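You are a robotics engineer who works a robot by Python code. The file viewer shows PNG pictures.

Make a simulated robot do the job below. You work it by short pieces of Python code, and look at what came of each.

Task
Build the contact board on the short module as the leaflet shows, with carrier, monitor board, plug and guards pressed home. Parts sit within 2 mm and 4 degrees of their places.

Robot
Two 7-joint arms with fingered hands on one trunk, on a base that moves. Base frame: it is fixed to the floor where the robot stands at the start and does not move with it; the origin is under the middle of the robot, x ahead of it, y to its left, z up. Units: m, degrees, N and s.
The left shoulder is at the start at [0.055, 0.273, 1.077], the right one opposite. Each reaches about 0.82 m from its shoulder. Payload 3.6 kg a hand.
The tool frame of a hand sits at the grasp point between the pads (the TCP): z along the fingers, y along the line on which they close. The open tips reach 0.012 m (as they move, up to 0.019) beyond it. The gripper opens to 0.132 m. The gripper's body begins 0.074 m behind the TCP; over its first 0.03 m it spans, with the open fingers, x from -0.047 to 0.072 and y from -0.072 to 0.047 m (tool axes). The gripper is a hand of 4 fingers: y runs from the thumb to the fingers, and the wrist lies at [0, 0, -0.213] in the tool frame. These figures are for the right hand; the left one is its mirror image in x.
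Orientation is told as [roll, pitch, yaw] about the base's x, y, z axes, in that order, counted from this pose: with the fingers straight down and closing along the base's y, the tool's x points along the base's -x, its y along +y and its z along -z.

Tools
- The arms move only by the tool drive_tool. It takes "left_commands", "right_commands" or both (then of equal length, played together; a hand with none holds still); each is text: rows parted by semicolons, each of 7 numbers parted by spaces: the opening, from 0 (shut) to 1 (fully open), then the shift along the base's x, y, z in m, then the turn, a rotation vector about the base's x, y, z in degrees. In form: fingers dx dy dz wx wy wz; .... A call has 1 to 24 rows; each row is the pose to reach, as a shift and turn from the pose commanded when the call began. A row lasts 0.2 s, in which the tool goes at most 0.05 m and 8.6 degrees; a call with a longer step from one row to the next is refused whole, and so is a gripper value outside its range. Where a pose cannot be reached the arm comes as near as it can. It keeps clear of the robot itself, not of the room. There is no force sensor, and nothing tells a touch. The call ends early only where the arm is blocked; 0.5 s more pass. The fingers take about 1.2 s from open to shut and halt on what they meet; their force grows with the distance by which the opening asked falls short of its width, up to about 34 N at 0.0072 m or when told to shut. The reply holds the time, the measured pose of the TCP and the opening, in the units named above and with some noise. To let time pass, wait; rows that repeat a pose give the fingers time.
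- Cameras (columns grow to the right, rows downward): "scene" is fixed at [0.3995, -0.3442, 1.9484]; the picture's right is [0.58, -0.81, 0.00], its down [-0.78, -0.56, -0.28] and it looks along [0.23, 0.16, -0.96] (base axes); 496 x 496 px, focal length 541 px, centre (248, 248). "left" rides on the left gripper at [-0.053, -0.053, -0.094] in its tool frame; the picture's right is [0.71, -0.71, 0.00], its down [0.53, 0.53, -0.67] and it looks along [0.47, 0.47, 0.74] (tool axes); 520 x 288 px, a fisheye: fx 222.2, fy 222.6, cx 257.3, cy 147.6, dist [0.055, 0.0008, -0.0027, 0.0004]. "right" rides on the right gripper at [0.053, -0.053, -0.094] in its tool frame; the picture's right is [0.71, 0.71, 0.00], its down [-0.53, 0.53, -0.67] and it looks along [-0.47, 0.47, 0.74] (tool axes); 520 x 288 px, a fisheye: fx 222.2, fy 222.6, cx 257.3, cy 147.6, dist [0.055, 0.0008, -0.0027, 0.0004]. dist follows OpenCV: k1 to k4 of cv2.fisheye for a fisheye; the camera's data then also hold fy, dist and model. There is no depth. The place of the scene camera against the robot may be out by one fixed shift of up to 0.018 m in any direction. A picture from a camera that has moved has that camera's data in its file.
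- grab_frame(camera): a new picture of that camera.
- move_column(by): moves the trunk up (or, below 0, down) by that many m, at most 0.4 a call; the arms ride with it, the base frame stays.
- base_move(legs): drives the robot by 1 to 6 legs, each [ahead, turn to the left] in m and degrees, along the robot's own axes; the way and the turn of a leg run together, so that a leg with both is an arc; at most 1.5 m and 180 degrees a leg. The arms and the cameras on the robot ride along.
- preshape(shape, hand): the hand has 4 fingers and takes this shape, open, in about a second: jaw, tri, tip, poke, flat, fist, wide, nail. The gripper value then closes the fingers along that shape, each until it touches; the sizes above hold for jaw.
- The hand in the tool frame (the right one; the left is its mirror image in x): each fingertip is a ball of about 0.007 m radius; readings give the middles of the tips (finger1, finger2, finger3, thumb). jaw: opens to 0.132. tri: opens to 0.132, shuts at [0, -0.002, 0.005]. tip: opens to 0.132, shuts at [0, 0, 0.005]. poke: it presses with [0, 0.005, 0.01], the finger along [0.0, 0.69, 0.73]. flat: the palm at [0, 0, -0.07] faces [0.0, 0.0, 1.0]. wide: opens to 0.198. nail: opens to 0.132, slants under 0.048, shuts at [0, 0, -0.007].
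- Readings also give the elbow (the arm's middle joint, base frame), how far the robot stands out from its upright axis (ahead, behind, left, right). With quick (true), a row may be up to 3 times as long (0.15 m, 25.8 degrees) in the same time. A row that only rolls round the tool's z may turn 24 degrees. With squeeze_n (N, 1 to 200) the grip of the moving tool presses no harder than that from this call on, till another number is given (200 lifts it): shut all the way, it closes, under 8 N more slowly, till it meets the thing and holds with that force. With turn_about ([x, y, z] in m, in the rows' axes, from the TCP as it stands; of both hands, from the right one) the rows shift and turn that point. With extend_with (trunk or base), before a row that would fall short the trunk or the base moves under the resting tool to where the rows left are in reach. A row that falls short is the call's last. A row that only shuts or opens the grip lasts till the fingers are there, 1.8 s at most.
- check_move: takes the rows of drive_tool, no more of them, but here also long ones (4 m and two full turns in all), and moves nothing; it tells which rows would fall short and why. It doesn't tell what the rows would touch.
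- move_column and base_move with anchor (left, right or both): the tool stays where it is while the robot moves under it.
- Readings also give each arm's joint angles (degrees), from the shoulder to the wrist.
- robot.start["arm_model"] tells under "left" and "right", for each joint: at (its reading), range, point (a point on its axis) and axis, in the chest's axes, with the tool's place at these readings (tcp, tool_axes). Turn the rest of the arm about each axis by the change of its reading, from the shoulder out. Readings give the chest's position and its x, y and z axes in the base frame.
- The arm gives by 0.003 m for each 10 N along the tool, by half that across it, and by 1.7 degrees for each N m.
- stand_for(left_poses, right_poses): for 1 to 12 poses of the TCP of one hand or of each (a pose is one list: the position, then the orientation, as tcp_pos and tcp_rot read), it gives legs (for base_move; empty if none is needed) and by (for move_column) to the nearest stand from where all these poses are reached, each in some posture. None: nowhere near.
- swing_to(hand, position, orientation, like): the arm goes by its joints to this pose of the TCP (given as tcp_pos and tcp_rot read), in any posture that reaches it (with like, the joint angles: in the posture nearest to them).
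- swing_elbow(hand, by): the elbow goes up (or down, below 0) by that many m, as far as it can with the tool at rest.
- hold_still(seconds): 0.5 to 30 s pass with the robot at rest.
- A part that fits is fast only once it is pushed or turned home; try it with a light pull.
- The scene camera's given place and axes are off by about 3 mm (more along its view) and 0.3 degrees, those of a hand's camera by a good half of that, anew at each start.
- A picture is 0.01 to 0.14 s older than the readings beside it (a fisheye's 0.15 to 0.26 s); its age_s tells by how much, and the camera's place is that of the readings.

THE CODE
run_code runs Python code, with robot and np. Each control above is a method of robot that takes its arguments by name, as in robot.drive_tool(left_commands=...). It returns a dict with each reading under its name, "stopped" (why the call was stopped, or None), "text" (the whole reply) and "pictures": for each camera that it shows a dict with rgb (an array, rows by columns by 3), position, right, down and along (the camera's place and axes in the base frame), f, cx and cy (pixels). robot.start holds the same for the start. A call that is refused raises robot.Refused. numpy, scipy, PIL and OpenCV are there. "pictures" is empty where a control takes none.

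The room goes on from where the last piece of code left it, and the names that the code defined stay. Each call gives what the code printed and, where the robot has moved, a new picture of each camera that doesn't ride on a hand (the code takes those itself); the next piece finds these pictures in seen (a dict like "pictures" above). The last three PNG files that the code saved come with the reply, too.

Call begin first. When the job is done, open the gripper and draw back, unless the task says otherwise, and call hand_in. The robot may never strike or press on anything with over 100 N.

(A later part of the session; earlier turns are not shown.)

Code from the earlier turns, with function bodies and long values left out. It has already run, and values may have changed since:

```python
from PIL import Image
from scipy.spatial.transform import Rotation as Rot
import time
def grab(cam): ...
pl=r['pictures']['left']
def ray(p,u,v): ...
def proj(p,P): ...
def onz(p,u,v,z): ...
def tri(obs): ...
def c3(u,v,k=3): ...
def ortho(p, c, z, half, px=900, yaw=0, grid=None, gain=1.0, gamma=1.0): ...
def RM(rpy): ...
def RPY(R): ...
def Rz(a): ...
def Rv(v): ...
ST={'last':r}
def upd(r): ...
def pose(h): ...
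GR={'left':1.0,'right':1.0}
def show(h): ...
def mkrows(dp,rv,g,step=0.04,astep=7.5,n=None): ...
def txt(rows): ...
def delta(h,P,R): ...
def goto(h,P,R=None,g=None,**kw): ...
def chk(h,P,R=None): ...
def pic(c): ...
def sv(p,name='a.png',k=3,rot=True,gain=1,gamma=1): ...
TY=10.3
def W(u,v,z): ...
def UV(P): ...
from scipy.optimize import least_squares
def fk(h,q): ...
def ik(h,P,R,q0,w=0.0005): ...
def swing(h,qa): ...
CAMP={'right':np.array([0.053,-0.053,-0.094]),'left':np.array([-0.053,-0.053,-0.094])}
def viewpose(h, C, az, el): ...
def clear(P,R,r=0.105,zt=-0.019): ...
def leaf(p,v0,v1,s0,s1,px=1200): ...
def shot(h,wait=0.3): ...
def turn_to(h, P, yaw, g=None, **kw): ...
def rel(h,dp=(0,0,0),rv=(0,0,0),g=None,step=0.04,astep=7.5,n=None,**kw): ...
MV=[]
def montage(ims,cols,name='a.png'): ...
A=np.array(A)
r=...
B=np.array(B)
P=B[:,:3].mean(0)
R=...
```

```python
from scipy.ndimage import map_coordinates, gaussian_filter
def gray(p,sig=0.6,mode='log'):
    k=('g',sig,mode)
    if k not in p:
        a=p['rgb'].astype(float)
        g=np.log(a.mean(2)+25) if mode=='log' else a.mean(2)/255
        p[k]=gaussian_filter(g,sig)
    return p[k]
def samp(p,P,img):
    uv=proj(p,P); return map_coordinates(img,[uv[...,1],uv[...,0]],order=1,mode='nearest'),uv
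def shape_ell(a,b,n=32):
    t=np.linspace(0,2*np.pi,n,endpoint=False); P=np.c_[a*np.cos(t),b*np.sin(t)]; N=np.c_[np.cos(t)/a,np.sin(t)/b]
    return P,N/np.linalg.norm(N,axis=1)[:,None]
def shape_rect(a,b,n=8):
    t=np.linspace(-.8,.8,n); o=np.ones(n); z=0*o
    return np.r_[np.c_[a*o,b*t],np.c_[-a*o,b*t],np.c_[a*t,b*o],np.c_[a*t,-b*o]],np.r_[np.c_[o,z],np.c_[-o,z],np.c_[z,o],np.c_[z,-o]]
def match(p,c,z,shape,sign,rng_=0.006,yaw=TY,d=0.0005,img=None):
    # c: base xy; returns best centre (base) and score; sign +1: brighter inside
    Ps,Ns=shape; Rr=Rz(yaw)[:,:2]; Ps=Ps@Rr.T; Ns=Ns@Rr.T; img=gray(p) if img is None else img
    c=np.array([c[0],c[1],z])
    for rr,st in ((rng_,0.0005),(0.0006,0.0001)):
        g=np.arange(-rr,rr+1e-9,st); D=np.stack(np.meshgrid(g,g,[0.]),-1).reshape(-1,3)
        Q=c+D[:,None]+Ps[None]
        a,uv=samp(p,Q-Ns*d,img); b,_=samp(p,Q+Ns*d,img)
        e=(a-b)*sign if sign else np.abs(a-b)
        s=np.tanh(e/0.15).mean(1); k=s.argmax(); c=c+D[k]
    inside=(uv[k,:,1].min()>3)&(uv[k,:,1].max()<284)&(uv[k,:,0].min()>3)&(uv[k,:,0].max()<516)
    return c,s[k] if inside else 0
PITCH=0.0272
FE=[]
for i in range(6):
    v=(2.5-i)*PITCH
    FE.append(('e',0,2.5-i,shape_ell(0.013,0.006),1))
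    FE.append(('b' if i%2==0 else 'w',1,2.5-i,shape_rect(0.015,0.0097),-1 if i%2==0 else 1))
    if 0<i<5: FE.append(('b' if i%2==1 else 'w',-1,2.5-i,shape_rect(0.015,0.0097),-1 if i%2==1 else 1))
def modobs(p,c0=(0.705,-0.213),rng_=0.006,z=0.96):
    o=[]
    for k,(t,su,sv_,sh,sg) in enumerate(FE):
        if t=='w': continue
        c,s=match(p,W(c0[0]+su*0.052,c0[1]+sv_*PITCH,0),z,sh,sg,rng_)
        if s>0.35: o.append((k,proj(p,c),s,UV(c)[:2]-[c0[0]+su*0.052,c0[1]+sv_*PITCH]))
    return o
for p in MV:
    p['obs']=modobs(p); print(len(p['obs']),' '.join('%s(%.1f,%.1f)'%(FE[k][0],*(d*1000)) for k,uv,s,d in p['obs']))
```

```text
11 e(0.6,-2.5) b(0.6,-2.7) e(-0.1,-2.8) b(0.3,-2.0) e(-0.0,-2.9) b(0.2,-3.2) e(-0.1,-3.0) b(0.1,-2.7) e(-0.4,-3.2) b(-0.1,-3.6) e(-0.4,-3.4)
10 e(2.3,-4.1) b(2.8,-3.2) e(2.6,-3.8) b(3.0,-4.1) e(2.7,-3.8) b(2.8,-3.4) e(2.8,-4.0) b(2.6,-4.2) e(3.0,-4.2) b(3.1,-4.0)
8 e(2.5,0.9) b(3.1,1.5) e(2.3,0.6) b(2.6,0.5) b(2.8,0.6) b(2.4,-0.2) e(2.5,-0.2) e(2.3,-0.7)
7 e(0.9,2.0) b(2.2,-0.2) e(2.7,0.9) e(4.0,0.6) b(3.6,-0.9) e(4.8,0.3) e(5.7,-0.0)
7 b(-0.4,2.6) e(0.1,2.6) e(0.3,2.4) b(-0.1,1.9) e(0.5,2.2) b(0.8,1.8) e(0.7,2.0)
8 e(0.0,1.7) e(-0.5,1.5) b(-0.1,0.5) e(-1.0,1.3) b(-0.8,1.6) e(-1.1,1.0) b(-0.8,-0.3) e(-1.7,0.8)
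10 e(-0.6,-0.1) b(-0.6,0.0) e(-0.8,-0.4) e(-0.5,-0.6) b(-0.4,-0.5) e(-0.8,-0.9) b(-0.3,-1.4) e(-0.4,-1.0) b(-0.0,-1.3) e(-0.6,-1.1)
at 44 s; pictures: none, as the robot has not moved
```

```python
def shot(h,wait=0.6):
    if wait: upd(robot.hold_still(seconds=wait))
    p=pic(h); P,R=pose(h); p['tcp']=P; p['R']=R; p['h']=h; p['q']=ST['last'][h+'_joint angles']; p['tips']=np.array(ST['last'][h+'_fingertips'])
    return p
MV=[]
for yaw,z in ((280,1.03),(235,1.02),(190,1.04),(145,1.02),(100,1.04),(55,1.02),(10,1.03)):
    turn_to('right',W(0.705,-0.213,z),yaw); MV.append(shot('right')); show('right')
for p in MV:
    R=p['R']; print(UV(p['position']-p['tcp']-R@CAMP['right'])*1000, R.T@p['along'], R.T@p['right'])
for p in MV:
    p['obs']=modobs(p); print(len(p['obs']),' '.join('%s(%.1f,%.1f)'%(FE[k][0],*(d*1000)) for k,uv,s,d in p['obs']))
```

```text
right t 45.5 pos [0.7312, -0.0814, 1.0296] rot [0.2, 0.0, -79.9] w 0.1954 q [101.1, 17.8, -77.9, 74.5, -79.5, 87.6, -103.7]
right t 47.9 pos [0.7321, -0.0843, 1.0199] rot [0.0, 0.1, -124.9] w 0.1954 q [102.4, 18.6, -81.9, 75.5, -77.0, 84.0, -58.9]
right t 50.2 pos [0.7323, -0.0836, 1.0386] rot [0.0, -0.1, -169.9] w 0.1954 q [105.9, 19.2, -83.3, 74.4, -72.8, 84.0, -15.2]
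right t 52.7 pos [0.7304, -0.0826, 1.0208] rot [0.3, 0.0, 144.9] w 0.1954 q [106.7, 18.6, -87.9, 74.9, -70.9, 80.0, 29.7]
right t 54.8 pos [0.7317, -0.0855, 1.0396] rot [-0.2, -0.2, 100.0] w 0.1954 q [111.9, 19.7, -92.3, 75.1, -64.8, 77.3, 72.7]
right t 57.2 pos [0.7319, -0.0809, 1.0193] rot [0.1, 0.1, 54.9] w 0.1954 q [113.8, 18.0, -98.4, 74.5, -60.5, 72.4, 116.2]
right t 59.3 pos [0.7314, -0.0844, 1.0307] rot [-0.3, 0.3, 10.1] w 0.1954 q [118.6, 17.8, -104.0, 74.4, -53.4, 69.8, 157.8]
[-1.2252 -1.1258 -1.2144] [-0.4731  0.4723  0.7437] [0.7074 0.7068 0.0012]
[-1.019  -0.7876 -1.0924] [-0.4718  0.4726  0.7443] [ 0.707   0.7072 -0.0008]
[-0.9218 -0.3426  0.7926] [-0.4739  0.4713  0.7438] [0.7071 0.7072 0.0023]
[ 1.6016 -1.7025 -0.4212] [-0.4732  0.4734  0.743 ] [0.7076 0.7066 0.0004]
[ 0.7598 -0.6748 -0.6989] [-0.4719  0.4722  0.7446] [ 0.7072  0.7069 -0.0001]
[-0.8469 -2.8979  0.3003] [-0.4738  0.4722  0.7434] [0.7068 0.7074 0.0011]
[ 0.8254 -2.08   -0.1524] [-0.4734  0.4734  0.7429] [0.7074 0.7067 0.0004]
10 e(-2.0,0.6) b(-1.8,-0.1) e(-2.4,0.3) e(-2.7,0.1) b(-2.5,-0.7) e(-2.9,0.0) b(-2.8,0.1) e(-3.3,-0.2) b(-3.1,-1.3) e(-3.7,-0.3)
9 e(-0.6,1.6) b(-0.7,2.1) e(-1.0,1.6) b(-0.8,0.8) e(-1.2,1.4) b(-1.1,1.5) e(-1.5,1.2) b(-1.4,0.1) e(-1.9,1.3)
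7 b(0.3,3.0) e(0.2,2.1) e(-0.0,2.1) b(-0.1,2.3) e(-0.3,2.0) b(-0.1,0.7) e(-0.4,1.8)
8 e(3.4,2.0) e(3.1,1.7) b(2.6,2.1) e(2.9,1.0) e(2.8,0.6) b(2.2,1.2) e(2.6,0.2) e(2.2,-0.1)
7 e(3.4,-1.0) b(3.7,-1.3) b(3.4,-0.6) b(2.8,-1.7) b(2.7,-1.0) e(2.3,-1.5) e(2.0,-1.8)
10 e(2.0,-2.4) b(2.4,-2.3) e(1.8,-2.6) b(1.8,-1.9) e(1.7,-2.9) b(1.7,-3.0) e(1.5,-3.0) b(1.2,-2.7) e(1.3,-3.2) b(1.1,-3.6)
10 e(1.0,-2.3) b(1.4,-2.4) e(0.8,-2.5) b(0.9,-1.7) e(0.7,-2.8) b(1.1,-3.1) e(0.4,-3.0) e(0.1,-3.2) b(0.5,-4.0) e(-0.1,-3.4)
at 59 s; pictures: scene
```

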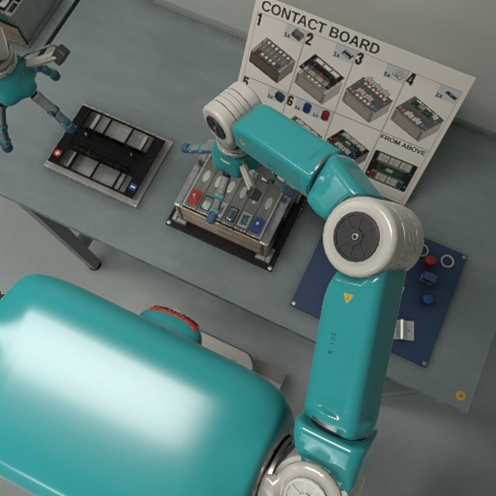

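```python
CAX={'right':None,'left':None}
for h,p in (('right',MV[0]),('left',pl)):
    s=1 if h=='right' else -1
    al=np.array([-0.4728*s,0.4728,0.7436]); al/=np.linalg.norm(al); ri=np.array([1,s,0])/np.sqrt(2); dn=np.cross(al,ri)
    CAX[h]=np.c_[ri,dn,al]
CAL={'right':np.zeros(6),'left':np.zeros(6)}
def toolpose(p):
    q=p.get('raw',p); Rc=np.c_[q['right'],q['down'],q['along']]
    u_,_,vt=np.linalg.svd(Rc); Rt=u_@vt@CAX[p['h']].T
    return q['position']-Rt@CAMP[p['h']],Rt
def corr(p,cal=None,dP=np.zeros(3),dR=np.zeros(3)):
    h=p['h']; cal=CAL[h] if cal is None else cal
    P,Rt=toolpose(p); P=P+dP; Rt=Rv(dR)@Rt
    Rc=Rt@Rv(cal[3:])@CAX[h]
    q=dict(p); q['raw']=p.get('raw',{k:p[k] for k in ('position','right','down','along')})
    q['position']=P+Rt@(CAMP[h]+cal[:3]); q['right'],q['down'],q['along']=Rc.T
    q['P']=P; q['Rt']=Rt
    return q
def modpts(m):
    cu,cv,zc,yaw,pit,tu,zb=m
    Rr=Rz(yaw); c=W(cu,cv,zc)
    return np.array([c+Rr@np.array([su*tu,sv_*pit,zb if t=='b' else 0]) for t,su,sv_,_,_ in FE])
def ba(views,free,m0,h='right',fixm=False):
    n=len(views)
    def f(x):
        M=modpts(m0 if fixm else x[:7]); cal=x[7:13]; res=[]
        for i,p in enumerate(views):
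            e=x[13+6*i:19+6*i] if free else np.zeros(6)
            q=corr(p,cal,e[:3],e[3:])
            for k,uv,s,d in p['obs']: res+=list((proj(q,M[k])-uv)/(0.3 if FE[k][0]=='e' else 0.45))
            if free: res+=list(e[:3]/free[0])+list(e[3:]/free[1])
        res+=list(cal[:3]/0.002)+list(cal[3:]/0.25)
        return np.array(res)
    x0=np.r_[m0,np.zeros(6),np.zeros(6*n if free else 0)]
    s=least_squares(f,x0,x_scale=np.r_[[1e-3]*3,0.1,[1e-3]*3,[1e-3]*3,[.1]*3,([1e-3]*3+[.1]*3)*(n if free else 0)],loss='soft_l1')
    cov=np.linalg.pinv(s.jac.T@s.jac)
    print('module',s.x[:7],'\ncal',s.x[7:10]*1000,s.x[10:13],'rms',np.sqrt(np.mean(s.fun**2)))
    print('sd',np.sqrt(np.diag(cov))[:13]*np.r_[1e3,1e3,1e3,1,1e3,1e3,1e3,1e3,1e3,1e3,1,1,1])
    if free:
        E=s.x[13:].reshape(-1,6)
        for e,p in zip(E,views): print(UV(e[:3])*1000,UV(e[3:]),' reading-cam',UV(p['tcp']-toolpose(p)[0])*1000)
    return s.x
m0=np.array([0.705,-0.213,0.96,10.2,0.0272,0.052,0.0005])
x=ba(MV,None,m0); x=ba(MV,(0.001,0.1),m0)
```

```text
module [ 0.7053 -0.2136  0.9527  9.872   0.0285  0.0539  0.0006] 
cal [0.9052 0.0578 1.2654] [-0.166   0.1493 -0.1796] rms 1.1658493264609073
sd [0.0579 0.0565 3.2957 0.3415 0.3621 0.7013 0.2646 0.8356 0.8725 2.5466 0.1505 0.147  0.3328]
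module [ 0.7053 -0.2136  0.9582  9.7487  0.0277  0.0526  0.0005] 
cal [0.2646 1.6093 0.0299] [-0.1219 -0.0423 -0.0231] rms 0.3223951523828727
sd [0.4419 0.4025 5.0507 0.2601 0.7737 1.4739 0.209  1.4924 1.5293 1.9999 0.1502 0.1411 0.2495]
[ 0.4734 -0.0992  0.1306] [-0.0135 -0.0011  0.0386]  reading-cam [1.2925 1.1676 1.2288]
[-0.1401  0.1791  0.1562] [-0.0021  0.0118  0.0193]  reading-cam [0.953  0.6849 1.174 ]
[ 0.591  -0.1388  0.1791] [-0.0102  0.0012 -0.0023]  reading-cam [ 1.0577  0.1581 -0.7664]
[-0.9192  0.0226 -1.1276] [-0.0207  0.0115 -0.0239]  reading-cam [-1.514   1.7141  0.3508]
[0.2042 0.1544 0.5564] [0.0106 0.0019 0.0261]  reading-cam [-0.8359  0.7927  0.8083]
[ 0.2286  0.1807 -0.0492] [-0.0189 -0.0013 -0.0484]  reading-cam [ 0.7104  2.8635 -0.3283]
[-0.5991 -0.288  -0.1507] [-0.0021  0.0089 -0.0108]  reading-cam [-0.9043  2.0052  0.067 ]
at 59 s; pictures: none, as the robot has not moved
```

```python
CMD={}
def resync(h):
    P,R=pose(h); CMD[h]=[P.copy(),R.copy()]
resync('left'); resync('right')
def rel(h,dp=(0,0,0),rv=(0,0,0),g=None,step=0.04,astep=7.5,n=None,**kw):
    if g is not None: GR[h]=g
    dp=np.array(dp,float); rv=np.array(rv,float)
    N=n or max(1,int(np.ceil(max(np.linalg.norm(dp)/step,np.linalg.norm(rv)/astep)-1e-9)))
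    parts=int(np.ceil(N/24))
    for i in range(parts):
        r=upd(robot.drive_tool(**{h+'_commands':txt(mkrows(dp/parts,rv/parts,GR[h],n=int(np.ceil(N/parts))))},**kw))
        extra=[l for l in r['text'].split('\n') if not l.startswith(('time','left_','right_','trunk travel','robot x','stands out','chest')) and 'joints allow a turn' not in l]
        if extra: print('  >>',extra)
        CMD[h]=[CMD[h][0]+dp/parts,Rv(rv/parts)@CMD[h][1]]
        if r.get('stopped'):
            resync(h); raise RuntimeError('stopped: '+str(r['stopped']))
    return r
def delta(h,P,R):
    p,Rc=CMD[h]
    if R is None: R=Rc
    elif np.ndim(R)==1: R=RM(R)
    return np.array(P)-p,np.degrees(Rot.from_matrix(R@Rc.T).as_rotvec())
def turn_to(h,P,yaw,g=None,**kw):
    p,Rc=CMD[h]; y0=RPY(Rc)[2]
    lo=-30 if h=='right' else -140
    y0=(y0-lo)%360+lo
    n=int(np.ceil(abs(yaw-y0)/150))
    for k in range(1,max(n,1)+1):
        f=k/max(n,1); r=goto(h,p+(np.array(P)-p)*f,[0,0,y0+(yaw-y0)*f],g,**kw)
    return r
def shot(h,wait=0.6):
    if wait: upd(robot.hold_still(seconds=wait))
    p=pic(h); P,R=pose(h); p['tcp']=P; p['R']=R; p['h']=h; p['q']=ST['last'][h+'_joint angles']; p['tips']=np.array(ST['last'][h+'_fingertips'])
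    p['cP'],p['cR']=CMD[h][0].copy(),CMD[h][1].copy()
    return p
def rdiff(Ra,Rb): return np.degrees(Rot.from_matrix(Ra@Rb.T).as_rotvec())
MV2=[]
for (u,v,z,yaw) in ((0.63,-0.29,1.03,10),(0.62,-0.27,1.12,10),(0.705,-0.33,1.02,55),(0.705,-0.22,1.15,55),(0.76,-0.28,1.05,100),(0.78,-0.21,1.05,145),(0.70,-0.21,1.01,145),(0.75,-0.16,1.08,190),(0.70,-0.11,1.02,235),(0.66,-0.16,1.06,280),(0.72,-0.24,1.01,280)):
    turn_to('right',W(u,v,z),yaw); p=shot('right'); MV2.append(p)
    P,Rt=toolpose(p)
    p['obs']=modobs(p)
    print(len(p['obs']),'cam-cmd',UV(P-p['cP'])*1000,UV(rdiff(Rt,p['cR'])),'read-cmd',UV(p['tcp']-p['cP'])*1000,UV(rdiff(p['R'],p['cR'])))
x=ba(MV+MV2,(0.0007,0.1),m0)
```

```text
10 cam-cmd [ 0.0871 -0.6743 -1.3183] [-0.0456 -0.2389 -0.2959] read-cmd [ 1.043  -0.4119  0.9   ] [-0.0009 -0.1    -0.4   ]
10 cam-cmd [ 1.3336 -1.9622 -0.3274] [-0.0127 -0.0902 -0.3812] read-cmd [ 2.3295 -0.127   1.5   ] [-0.0009 -0.1    -0.4   ]
11 cam-cmd [-0.3061 -2.9111 -0.8251] [ 0.4378  0.0609 -0.2352] read-cmd [ 1.1245 -0.2791  0.7   ] [ 0.4255  0.1377 -0.3993]
10 cam-cmd [-0.4525 -1.4336 -0.6301] [ 0.3586  0.137  -0.2532] read-cmd [0.4354 0.0216 1.2   ] [ 0.4255  0.1377 -0.3993]
11 cam-cmd [ 0.5941 -2.7473  1.1606] [ 0.5113  0.0879 -0.1085] read-cmd [ 0.3852 -0.5801  2.1   ] [ 0.5012  0.1969 -0.0991]
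11 cam-cmd [ 1.1454 -1.4173 -0.1867] [ 0.0987  0.0857 -0.2648] read-cmd [-1.0524 -0.8758  0.    ] [ 0.0732  0.3531 -0.1995]
8 cam-cmd [-0.909  -2.3115 -2.2362] [ 0.127   0.1239 -0.2757] read-cmd [ 0.8641  0.1014 -0.1   ] [ 0.0724  0.2116 -0.2998]
  >> ["right hand out of reach, approached as far as the arm can: row 6 (row 6: the arm would meet the robot's body; short by 0.012 m and 6.0 degrees)"]
11 cam-cmd [ -6.01    -9.2936 -10.0294] [-0.0112  0.5708 -5.7296] read-cmd [-4.2125 -6.837  -7.4   ] [ 0.022   0.3996 -5.7   ]
  >> ["right hand out of reach, approached as far as the arm can: row 2 (row 2: the arm would meet the robot's body; short by 0.007 m and 3.0 degrees)"]
11 cam-cmd [ 32.3471 -44.3109  35.1592] [ -0.2014   0.4859 -39.2654] read-cmd [ 31.243  -44.0301  36.4   ] [ -0.3023   0.6468 -39.2995]
9 cam-cmd [ 30.8506 -44.3233  36.1605] [ -0.3356   0.0565 -39.1054] read-cmd [ 30.0051 -42.5383  37.    ] [ -0.3836   0.1385 -39.0998]
3 cam-cmd [ 30.4071 -44.5896  33.968 ] [ -0.3499   0.0738 -39.1215] read-cmd [ 30.6721 -44.8116  35.3   ] [ -0.3836   0.1385 -39.0998]
module [ 0.7053 -0.2137  0.9633  9.6766  0.0269  0.051   0.0005] 
cal [-1.3613  2.85    0.0734] [-0.2009 -0.08    0.0164] rms 0.4936981713081496
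sd [0.2329 0.2147 2.1139 0.178  0.1039 0.2014 0.1248 0.5071 0.4948 2.0002 0.0979 0.0972 0.1726]
[ 0.7792 -0.1311 -0.106 ] [-0.0034 -0.007   0.0205]  reading-cam [1.2925 1.1676 1.2288]
[0.1571 0.0375 0.1603] [0.0058 0.0075 0.0123]  reading-cam [0.953  0.6849 1.174 ]
[ 0.7625 -0.2904 -0.2697] [-0.0076 -0.0064 -0.0033]  reading-cam [ 1.0577  0.1581 -0.7664]
[-0.9309 -0.2148 -1.0643] [-0.028   0.0148 -0.0298]  reading-cam [-1.514   1.7141  0.3508]
[0.0934 0.0983 0.016 ] [0.0025 0.0018 0.0119]  reading-cam [-0.8359  0.7927  0.8083]
[ 0.1004  0.2333 -0.0447] [-0.0277 -0.0006 -0.06  ]  reading-cam [ 0.7104  2.8635 -0.3283]
[-0.5924 -0.0667 -0.4842] [-0.0083  0.0148 -0.0177]  reading-cam [-0.9043  2.0052  0.067 ]
[-0.0482 -0.698   0.3481] [ 0.0091 -0.0187 -0.0186]  reading-cam [0.9559 0.2625 2.2183]
[-0.3391  0.3212  0.419 ] [0.0307 0.0006 0.0246]  reading-cam [0.9959 1.8352 1.8274]
[ 0.3333  0.1843 -0.0113] [ 0.0037 -0.0355 -0.0084]  reading-cam [1.4306 2.632  1.5251]
[ 0.1309 -0.8063 -0.0358] [-0.0381 -0.012  -0.0189]  reading-cam [0.8879 1.4552 1.8301]
[-0.5974  0.4857 -0.7038] [-0.0136 -0.0101  0.0121]  reading-cam [-0.2089  2.1672  0.9394]
[-0.8132  0.1369  0.114 ] [0.0139 0.0155 0.0322]  reading-cam [-2.1978  0.5415  0.1867]
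[1.0427 0.3915 0.2919] [-0.0211  0.0083 -0.0516]  reading-cam [1.773  2.413  2.1362]
[0.8611 0.6586 0.2304] [-0.0195 -0.0196  0.006 ]  reading-cam [1.7975 2.4565 2.6294]
[-0.5539 -0.3921  0.1981] [-0.0164  0.0241  0.0498]  reading-cam [-1.104   0.2808  1.2408]
[-0.1979  0.3879  0.0245] [0.0077 0.0179 0.0171]  reading-cam [-0.8455  1.7849  0.8395]
[-0.1068 -0.5361  0.2902] [-0.0118  0.0072  0.0101]  reading-cam [ 0.265 -0.222  1.332]
at 81 s; pictures: scene
```

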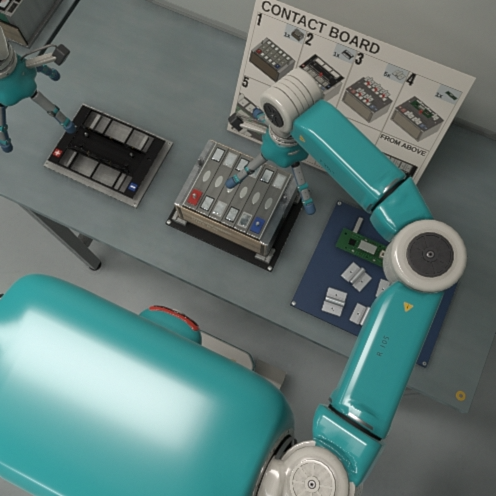

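```python
CAL['right']=x[7:13].copy(); MOD=x[:7].copy()
def drive(h,rows,**kw):
    r=upd(robot.drive_tool(**{h+'_commands':txt(rows)},**kw))
    extra=[l for l in r['text'].split('\n') if not l.startswith(('time','left_','right_','trunk travel','robot x','stands out','chest')) and 'joints allow a turn' not in l]
    if extra: print('  >>',extra)
    GR[h]=rows[-1][0]
    CMD[h]=[CMD[h][0]+np.array(rows[-1][1:4]),Rv(np.array(rows[-1][4:7]))@CMD[h][1]]
    if r.get('stopped') or 'out of reach' in r['text']:
        resync(h); raise RuntimeError('stopped/short: '+str(r['stopped']))
    return r
def rel(h,dp=(0,0,0),rv=(0,0,0),g=None,step=0.04,astep=7.5,n=None,**kw):
    if g is not None: GR[h]=g
    dp=np.array(dp,float); rv=np.array(rv,float)
    N=n or max(1,int(np.ceil(max(np.linalg.norm(dp)/step,np.linalg.norm(rv)/astep)-1e-9)))
    parts=int(np.ceil(N/24))
    for i in range(parts):
        r=drive(h,mkrows(dp/parts,rv/parts,GR[h],n=int(np.ceil(N/parts))),**kw)
    return r
resync('right')
rel('right',(0,0,0.03))
turn_to('right',W(0.68,-0.50,1.07),145)
TV=[]
for (u,v,z,yaw) in ((0.66,-0.54,1.02,145),(0.74,-0.52,0.97,145),(0.66,-0.50,0.96,145),(0.66,-0.6,0.96,145),(0.74,-0.63,0.97,145)):
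    turn_to('right',W(u,v,z),yaw); TV.append(corr(shot('right'))); show('right')
sv(TV[0],'a.png'); sv(TV[1],'b.png'); sv(TV[4],'c.png')
```

```text
right t 85.8 pos [0.7459, -0.4122, 1.0207] rot [0.0, -0.1, 144.8] w 0.1954 q [88.3, 76.1, -79.9, 117.6, -78.9, 82.7, 14.2]
right t 87.4 pos [0.8212, -0.3789, 0.9688] rot [0.0, 0.0, 144.8] w 0.1954 q [85.7, 62.2, -83.7, 97.7, -83.0, 79.3, 7.1]
right t 89.1 pos [0.7396, -0.3747, 0.9621] rot [0.0, 0.0, 144.8] w 0.1954 q [84.4, 67.6, -83.5, 117.6, -86.4, 77.3, 21.8]
right t 90.8 pos [0.7568, -0.4716, 0.9612] rot [0.0, 0.0, 144.8] w 0.1954 q [78.8, 81.6, -83.2, 116.0, -85.6, 75.1, 5.2]
right t 92.4 pos [0.8412, -0.4866, 0.9714] rot [0.0, 0.1, 144.8] w 0.1954 q [79.8, 73.6, -81.6, 94.0, -82.4, 79.1, -8.8]
at 92 s; pictures: scene, a.png, b.png, c.png
```

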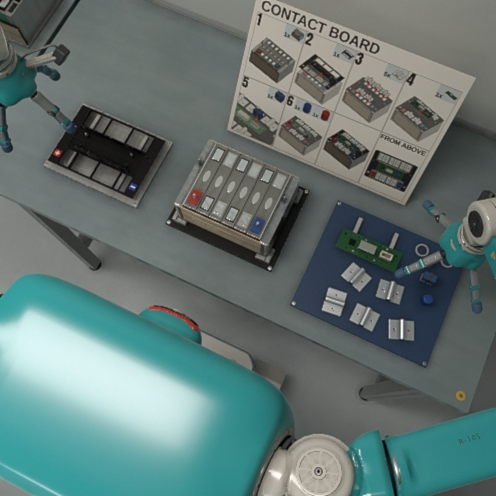

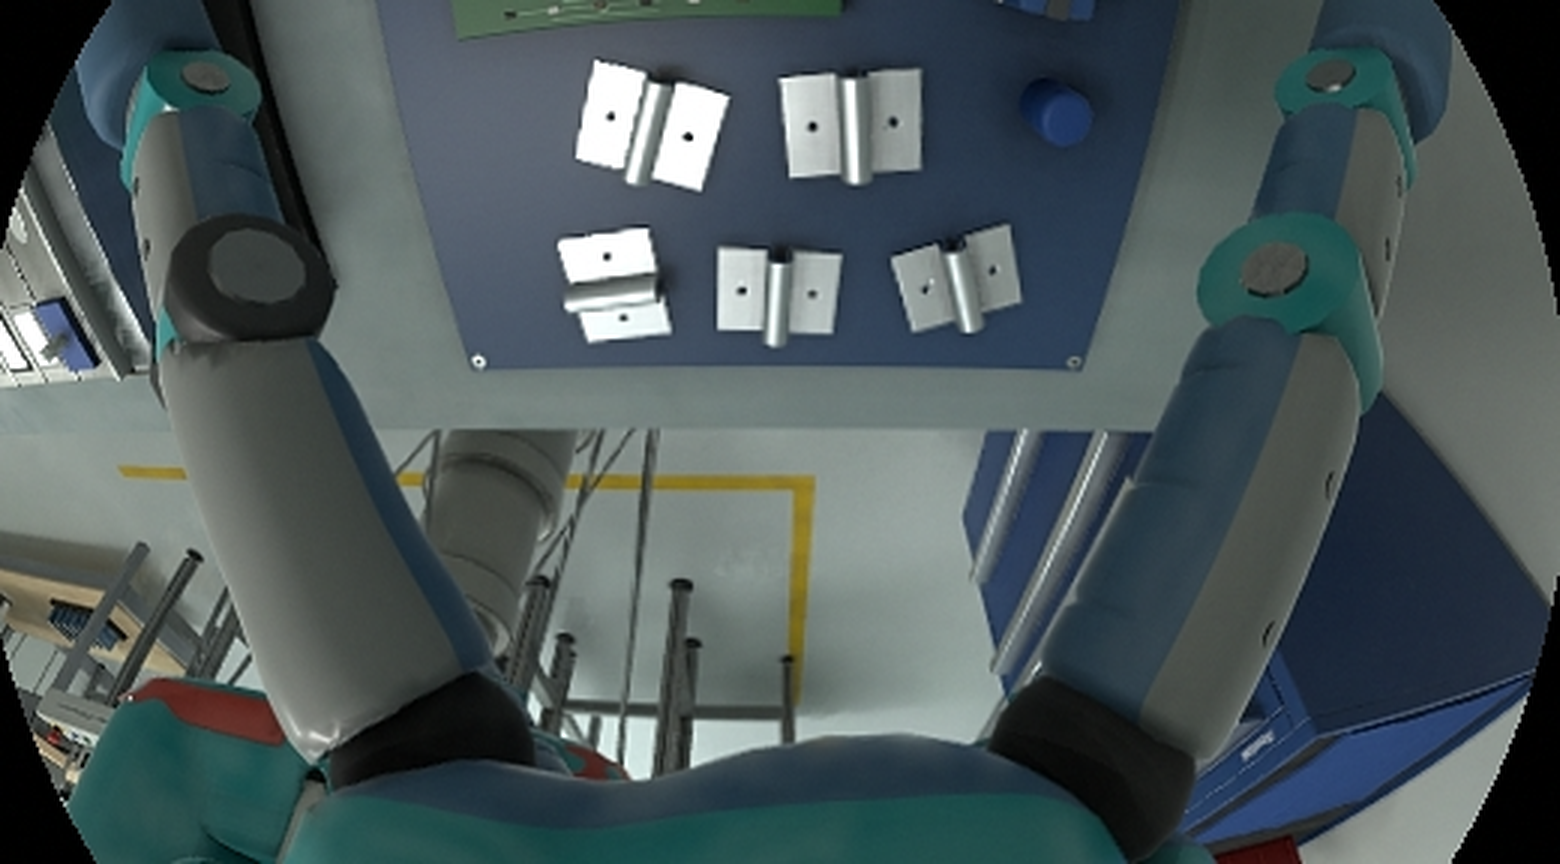

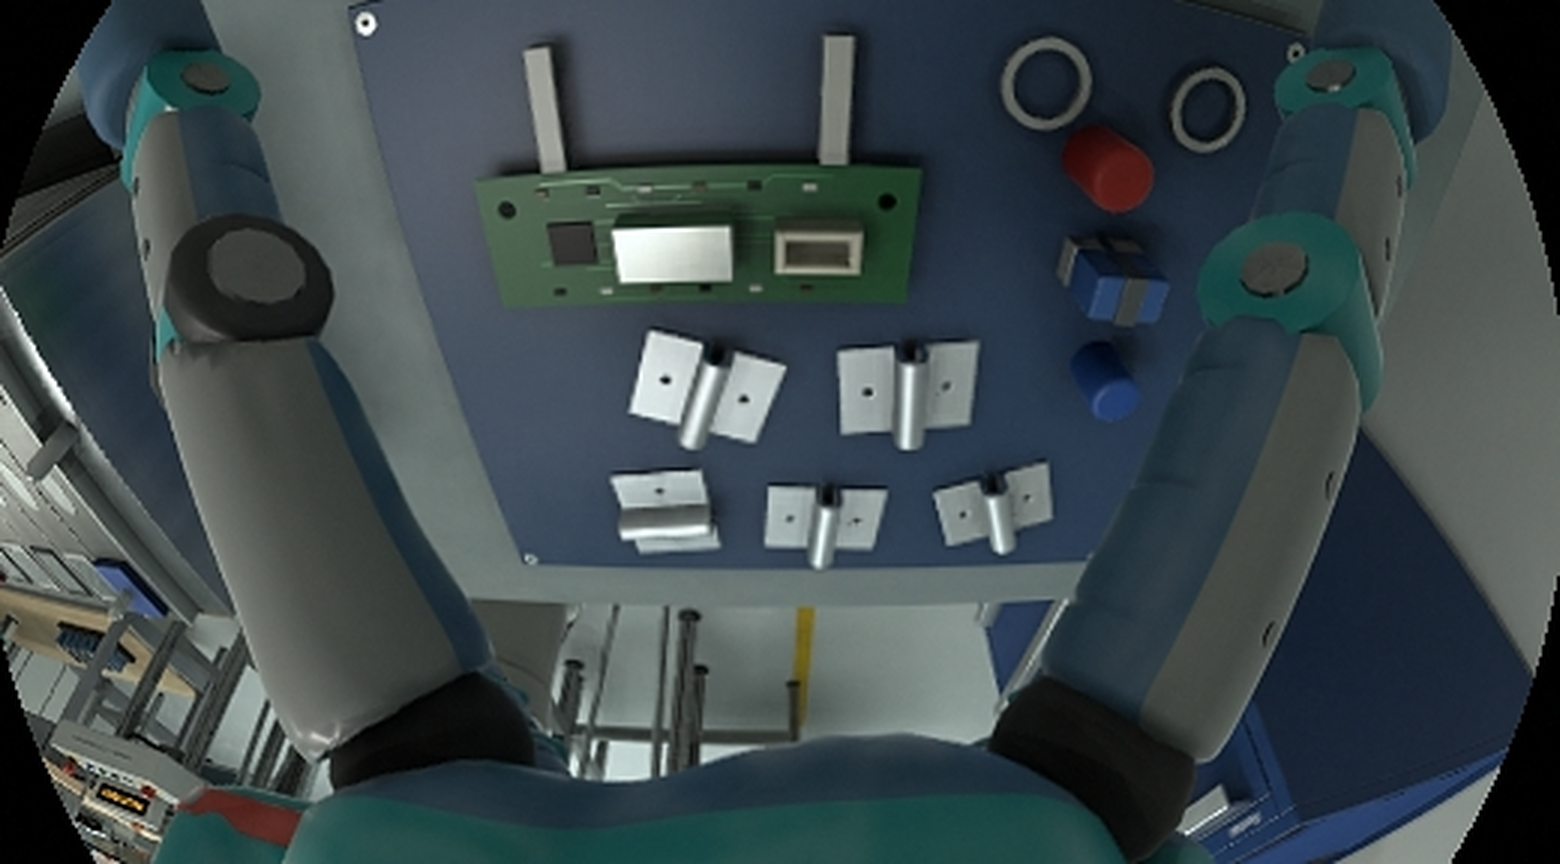

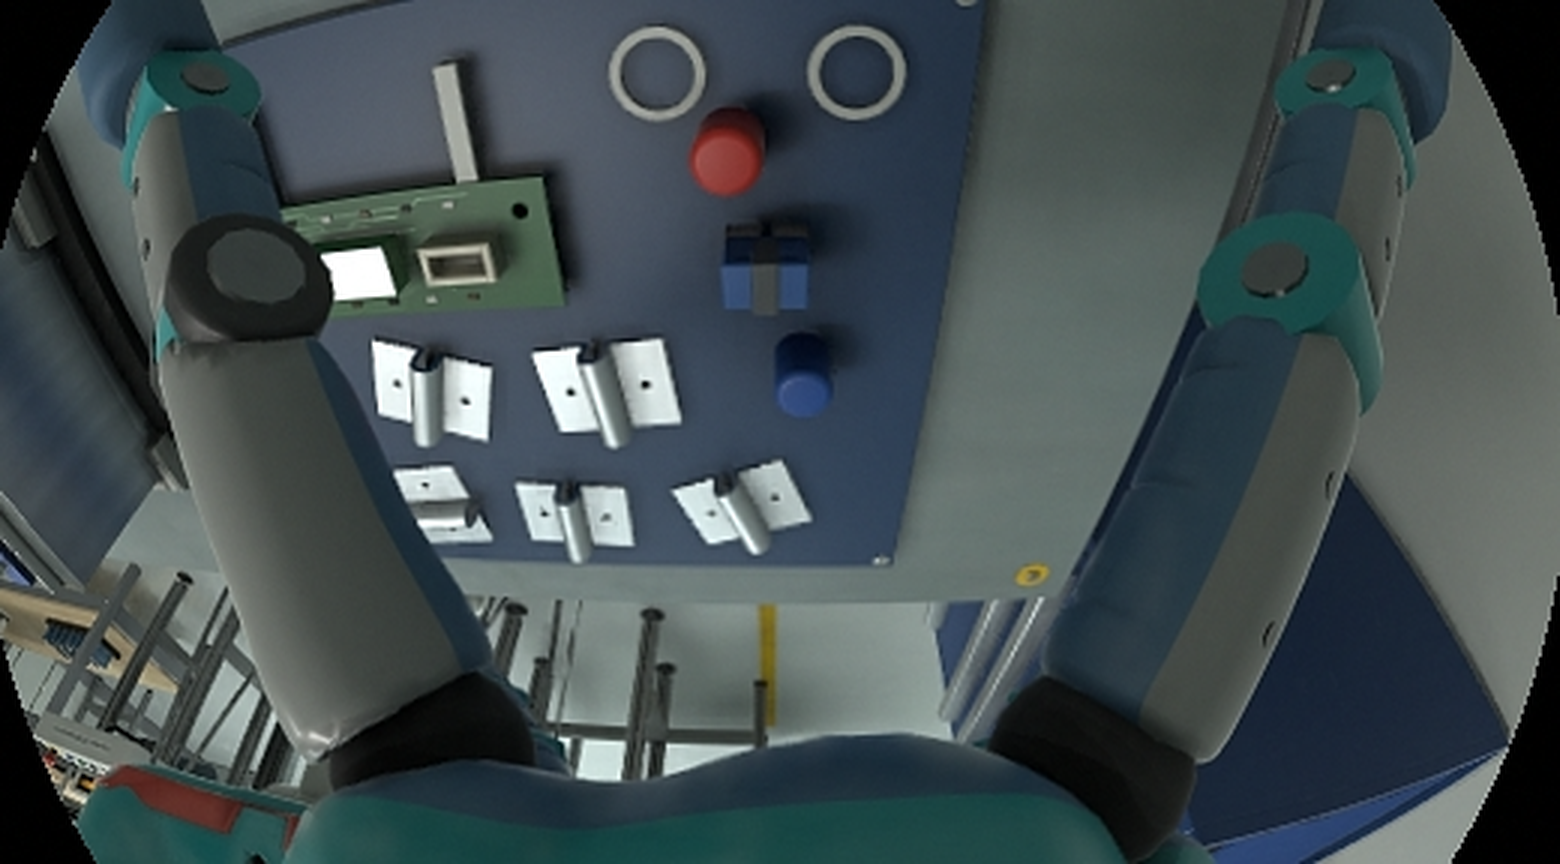

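```python
turn_to('right',W(0.64,-0.62,1.05),145)
upd(robot.preshape(shape='wide',hand='left'))
resync('left')
CV=[]
for (u,v,z,yaw) in ((0.68,0.085,1.02,55),(0.68,0.085,0.96,55),(0.68,0.085,0.96,100),(0.68,0.085,0.96,145),(0.68,0.085,0.96,10),(0.68,0.085,0.96,-35),(0.68,0.085,0.96,-80),(0.68,0.085,0.96,-110)):
    turn_to('left',W(u,v,z),yaw); CV.append(shot('left')); show('left')
sv(CV[1],'a.png',gamma=0.6); sv(CV[3],'b.png',gamma=0.6); sv(CV[6],'c.png',gamma=0.6)
```

```text
left t 97.6 pos [0.6556, 0.2045, 1.022] rot [0.1, -0.3, 55.1] w 0.1961 q [87.6, 80.9, -82.0, 112.9, -78.6, 82.2, 4.4]
left t 99.0 pos [0.655, 0.2054, 0.9623] rot [0.1, -0.3, 55.1] w 0.196 q [81.1, 78.5, -84.4, 113.2, -85.1, 75.7, 5.8]
left t 101.2 pos [0.6536, 0.2053, 0.9625] rot [0.3, -0.2, 99.7] w 0.1961 q [83.0, 78.7, -86.3, 113.1, -83.9, 75.3, 50.1]
left t 103.4 pos [0.6525, 0.205, 0.9637] rot [0.1, -0.2, 145.1] w 0.1961 q [83.8, 78.9, -87.6, 113.2, -83.7, 74.5, 95.4]
left t 107.9 pos [0.6533, 0.2052, 0.9607] rot [0.2, 0.2, 10.3] w 0.1961 q [81.4, 78.7, -84.0, 113.0, -84.4, 76.3, -39.4]
left t 110.0 pos [0.6552, 0.205, 0.9634] rot [0.0, -0.2, -34.8] w 0.1961 q [80.5, 78.9, -82.9, 113.2, -84.5, 76.3, -84.6]
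left t 112.3 pos [0.6539, 0.2048, 0.9623] rot [0.0, -0.1, -80.1] w 0.1961 q [79.8, 78.8, -82.1, 113.2, -84.8, 76.7, -129.7]
left t 114.1 pos [0.654, 0.205, 0.9622] rot [-0.2, -0.2, -110.0] w 0.1961 q [79.0, 78.5, -81.6, 112.9, -85.0, 76.9, -159.7]
at 114 s; pictures: scene, a.png, b.png, c.png
```

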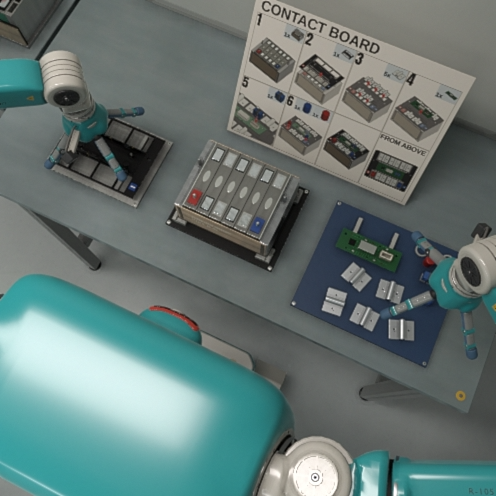

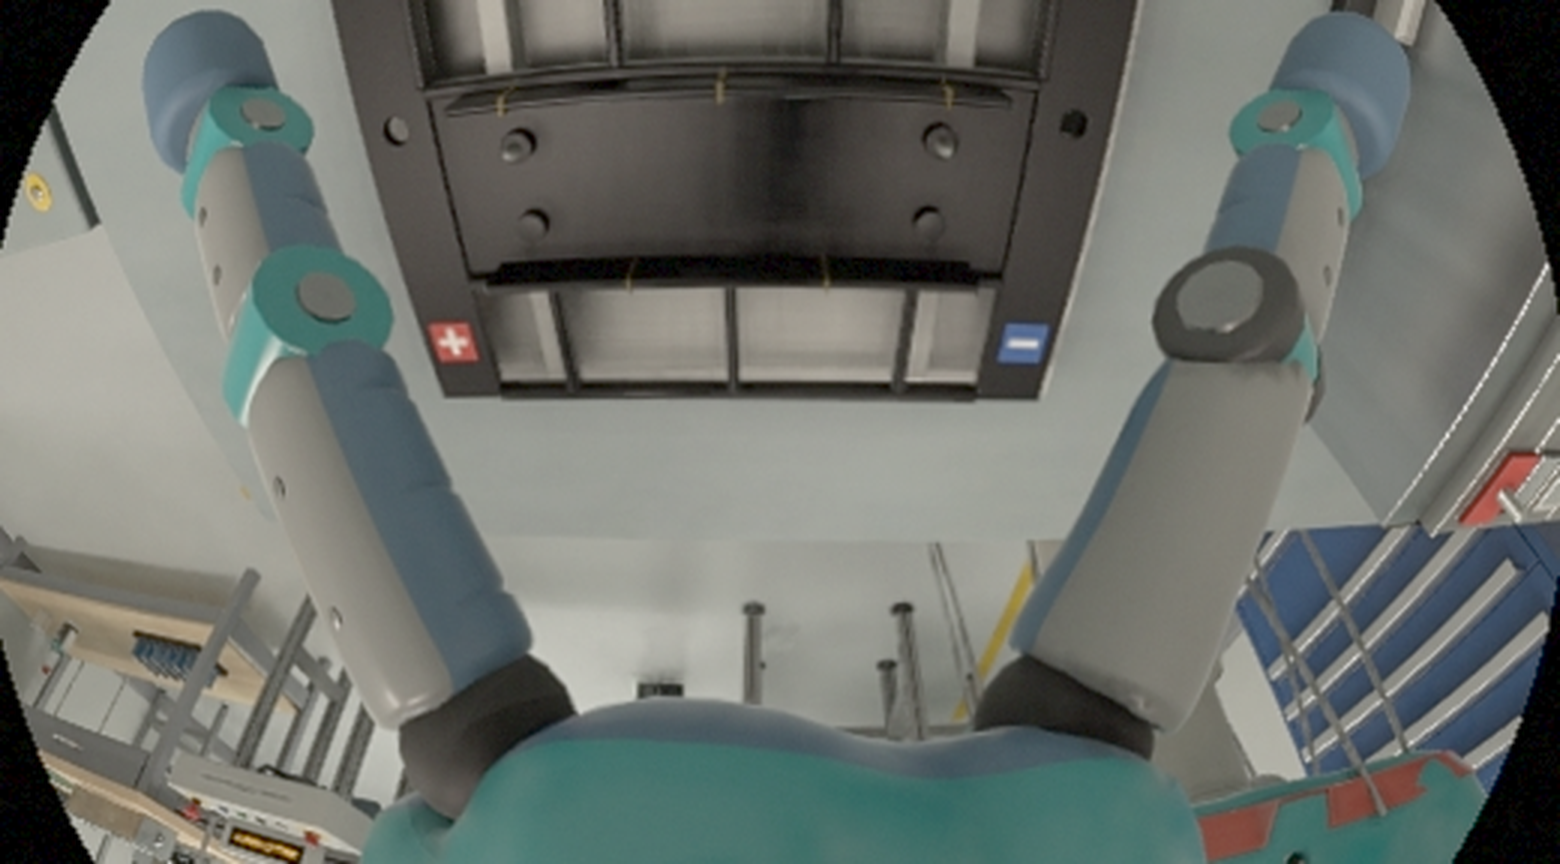

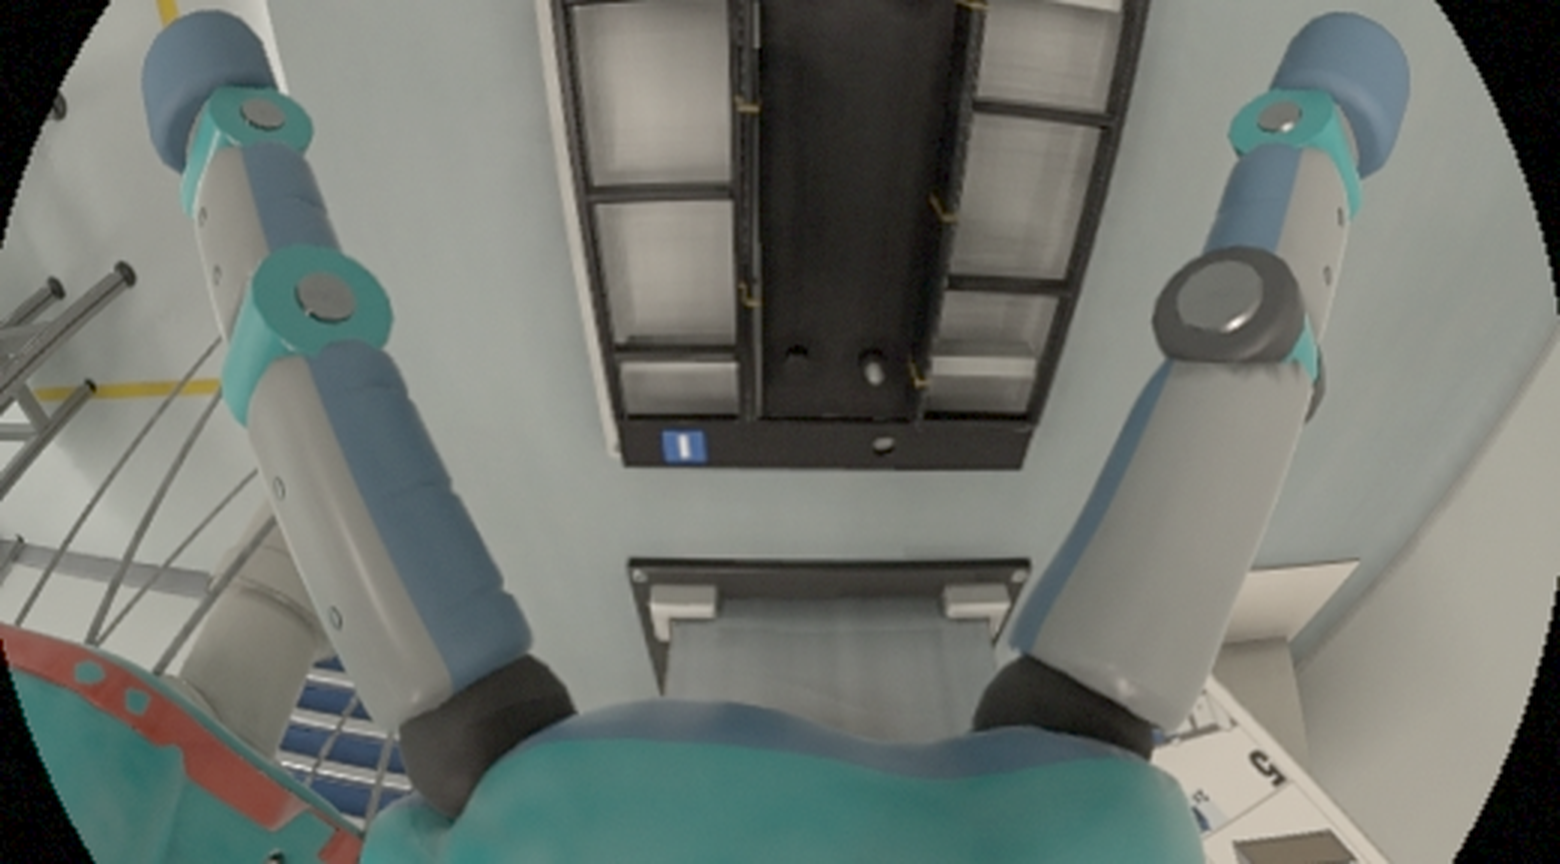

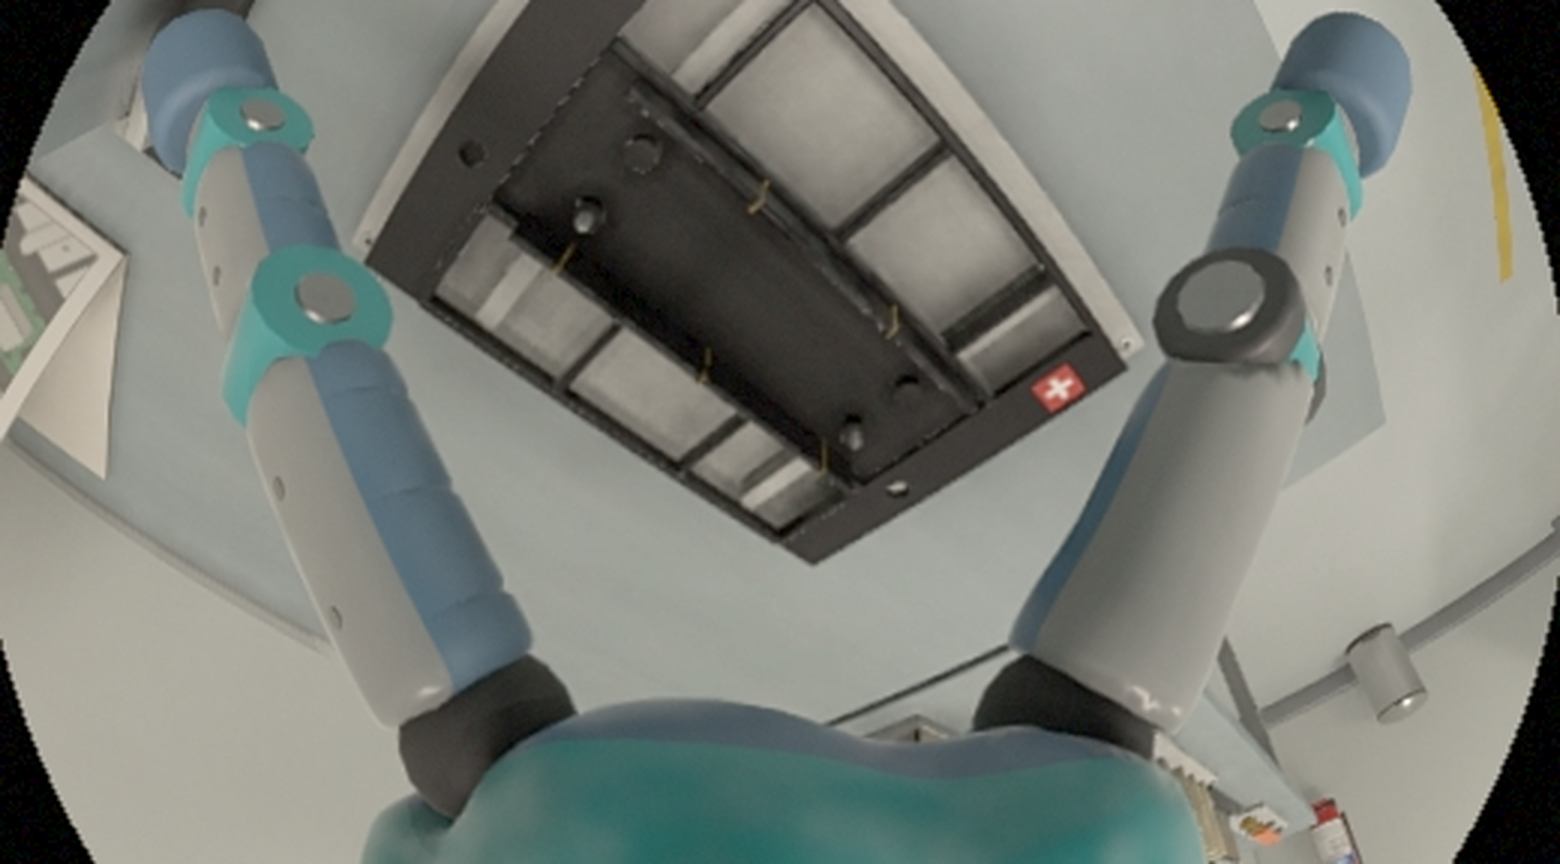

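```python
rel('left',(0,0,0.09))
LV=[]
for (u,v,z,yaw) in ((0.68,-0.16,1.04,-110),(0.705,-0.21,1.02,-80),(0.66,-0.25,1.03,-35),(0.70,-0.2,1.12,-35),(0.705,-0.21,1.02,10),(0.76,-0.2,1.03,55),(0.70,-0.21,1.01,55),(0.73,-0.15,1.06,100),(0.705,-0.21,1.02,100),(0.705,-0.12,1.02,145),(0.705,-0.21,1.02,145),(0.66,-0.16,1.06,190),(0.705,-0.21,1.02,190),(0.68,-0.21,1.03,215)):
    turn_to('left',W(u,v,z),yaw); p=shot('left'); LV.append(p)
    P,Rt=toolpose(p)
    p['obs']=modobs(p,(0.7053,-0.2137),z=0.963)
    print(len(p['obs']),'cam-cmd',UV(P-p['cP'])*1000,UV(rdiff(Rt,p['cR'])),'read-cmd',UV(p['tcp']-p['cP'])*1000,p['q'])
xl=ba(LV,(0.0007,0.1),MOD,'left')
```

```text
11 cam-cmd [ 1.3501 -1.5029  3.9689] [-0.1563  0.3009  0.0774] read-cmd [-0.2576 -0.0181  3.5   ] [96.9, 42.8, -77.4, 101.9, -77.8, 86.7, -131.4]
11 cam-cmd [ 0.5202 -0.1259  1.3987] [-0.2298  0.2056  0.1914] read-cmd [-0.746  -0.8195  3.3   ] [99.3, 33.0, -81.6, 89.9, -77.6, 83.8, -103.7]
11 cam-cmd [ 1.4902 -2.5706  1.2823] [-0.0138 -0.0724  0.1669] read-cmd [ 0.1711 -0.3748  3.5   ] [105.0, 28.7, -84.0, 94.0, -74.1, 80.5, -50.2]
8 cam-cmd [ 0.3909 -1.287   2.7294] [-0.2079 -0.0949  0.081 ] read-cmd [-0.8004 -0.0421  3.7   ] [109.2, 37.1, -79.0, 87.6, -67.9, 90.7, -61.7]
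10 cam-cmd [ 1.2967 -0.1346  2.4747] [ 0.0273 -0.1638  0.2284] read-cmd [-0.0483 -1.4545  2.7   ] [104.8, 33.2, -89.4, 90.1, -72.4, 77.7, -15.0]
11 cam-cmd [ 1.4623 -0.3866  1.8106] [ 0.1785  0.2353 -0.1474] read-cmd [ 0.1638 -0.1443  3.    ] [106.0, 30.3, -92.7, 75.2, -68.1, 79.3, 17.1]
8 cam-cmd [ 1.4589 -0.2421  1.7466] [0.1583 0.0349 0.2804] read-cmd [ 0.7389 -0.5873  2.9   ] [107.6, 32.9, -94.8, 91.1, -69.5, 73.1, 29.6]
11 cam-cmd [ 1.9931 -0.6748  1.5728] [-0.1292  0.1649  0.1465] read-cmd [ 0.6345 -0.6671  1.8   ] [112.3, 42.1, -98.0, 89.7, -63.0, 75.9, 63.3]
9 cam-cmd [0.1967 1.2943 4.7734] [-0.0319  0.1546  0.0754] read-cmd [-0.5315  1.4792  4.5   ] [111.3, 33.1, -98.3, 90.2, -65.1, 71.1, 71.9]
9 cam-cmd [ 0.4717 -0.5629  2.1499] [ 0.0414  0.2996 -0.2014] read-cmd [-1.1114  0.0095  2.5   ] [114.7, 46.2, -107.8, 100.6, -63.1, 65.4, 109.9]
9 cam-cmd [ 0.1413 -0.1057  1.4373] [ 0.1279  0.3245 -0.1618] read-cmd [-0.2361 -0.8105  2.    ] [116.1, 31.7, -105.1, 89.6, -59.2, 66.5, 113.8]
11 cam-cmd [ 1.6999 -0.5592  1.8256] [0.1833 0.4422 0.1561] read-cmd [-0.5073 -0.7086  2.3   ] [127.6, 42.2, -112.6, 105.5, -52.5, 61.5, 158.5]
10 cam-cmd [ 1.7846 -1.4704  2.0689] [0.0874 0.3823 0.0698] read-cmd [ 0.694  -0.1665  2.8   ] [120.8, 30.0, -111.9, 89.3, -52.5, 62.1, 155.4]
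11 cam-cmd [-0.1692 -0.5017  3.4009] [-0.0571  0.4303 -0.0934] read-cmd [ 0.4712 -0.2581  3.7   ] [133.9, 26.0, -125.7, 95.1, -35.4, 51.5, 172.5]
module [ 0.7068 -0.2125  0.9586  9.7694  0.0268  0.0509  0.0003] 
cal [-2.2066 -2.578   0.016 ] [-0.2024  0.0502  0.0326] rms 0.648866506047604
sd [0.2631 0.2846 2.2569 0.221  0.1611 0.3069 0.1282 0.6392 0.6562 1.9996 0.1081 0.1035 0.2157]
[-0.1198 -0.2543 -1.6932] [ 0.0093  0.0219 -0.0174]  reading-cam [-1.6077  1.4847 -0.4689]
[ 0.4755 -0.8765  0.9028] [-0.0115 -0.0074 -0.0178]  reading-cam [-1.2661 -0.6937  1.9013]
[-0.0327  1.7423  1.03  ] [ 0.0079 -0.0112  0.0391]  reading-cam [-1.3192  2.1958  2.2177]
[0.0832 0.3088 0.0235] [ 0.0136 -0.0025 -0.015 ]  reading-cam [-1.1913  1.2449  0.9706]
[-0.4496 -1.0495  0.0614] [ 0.0001 -0.002  -0.0081]  reading-cam [-1.345  -1.3199  0.2253]
[-0.1294 -0.1795 -0.154 ] [-0.0187 -0.0094 -0.0079]  reading-cam [-1.2985  0.2423  1.1894]
[0.7266 0.1597 0.2583] [-0.0294 -0.0056 -0.0594]  reading-cam [-0.7199 -0.3452  1.1534]
[-0.5958  0.4061  0.5278] [-0.0267  0.0277 -0.0191]  reading-cam [-1.3585  0.0077  0.2272]
[ 0.0245 -0.4332 -1.1745] [-0.0159  0.0015 -0.0218]  reading-cam [-0.7282  0.1848 -0.2734]
[ 0.2111  0.069  -0.3574] [0.0126 0.0091 0.0309]  reading-cam [-1.5831  0.5724  0.3501]
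[ 0.77   -0.0631  0.8578] [-0.0149 -0.0016 -0.001 ]  reading-cam [-0.3775 -0.7049  0.5627]
[-0.7437 -0.0869 -0.2724] [-0.0208  0.0242  0.017 ]  reading-cam [-2.2073 -0.1494  0.4744]
[-0.6962  1.0635  0.0611] [0.0097 0.0068 0.0239]  reading-cam [-1.0906  1.304   0.7311]
[ 0.568  -0.188  -0.7536] [-0.0203 -0.0042  0.0529]  reading-cam [0.6404 0.2436 0.2991]
at 142 s; pictures: scene
```

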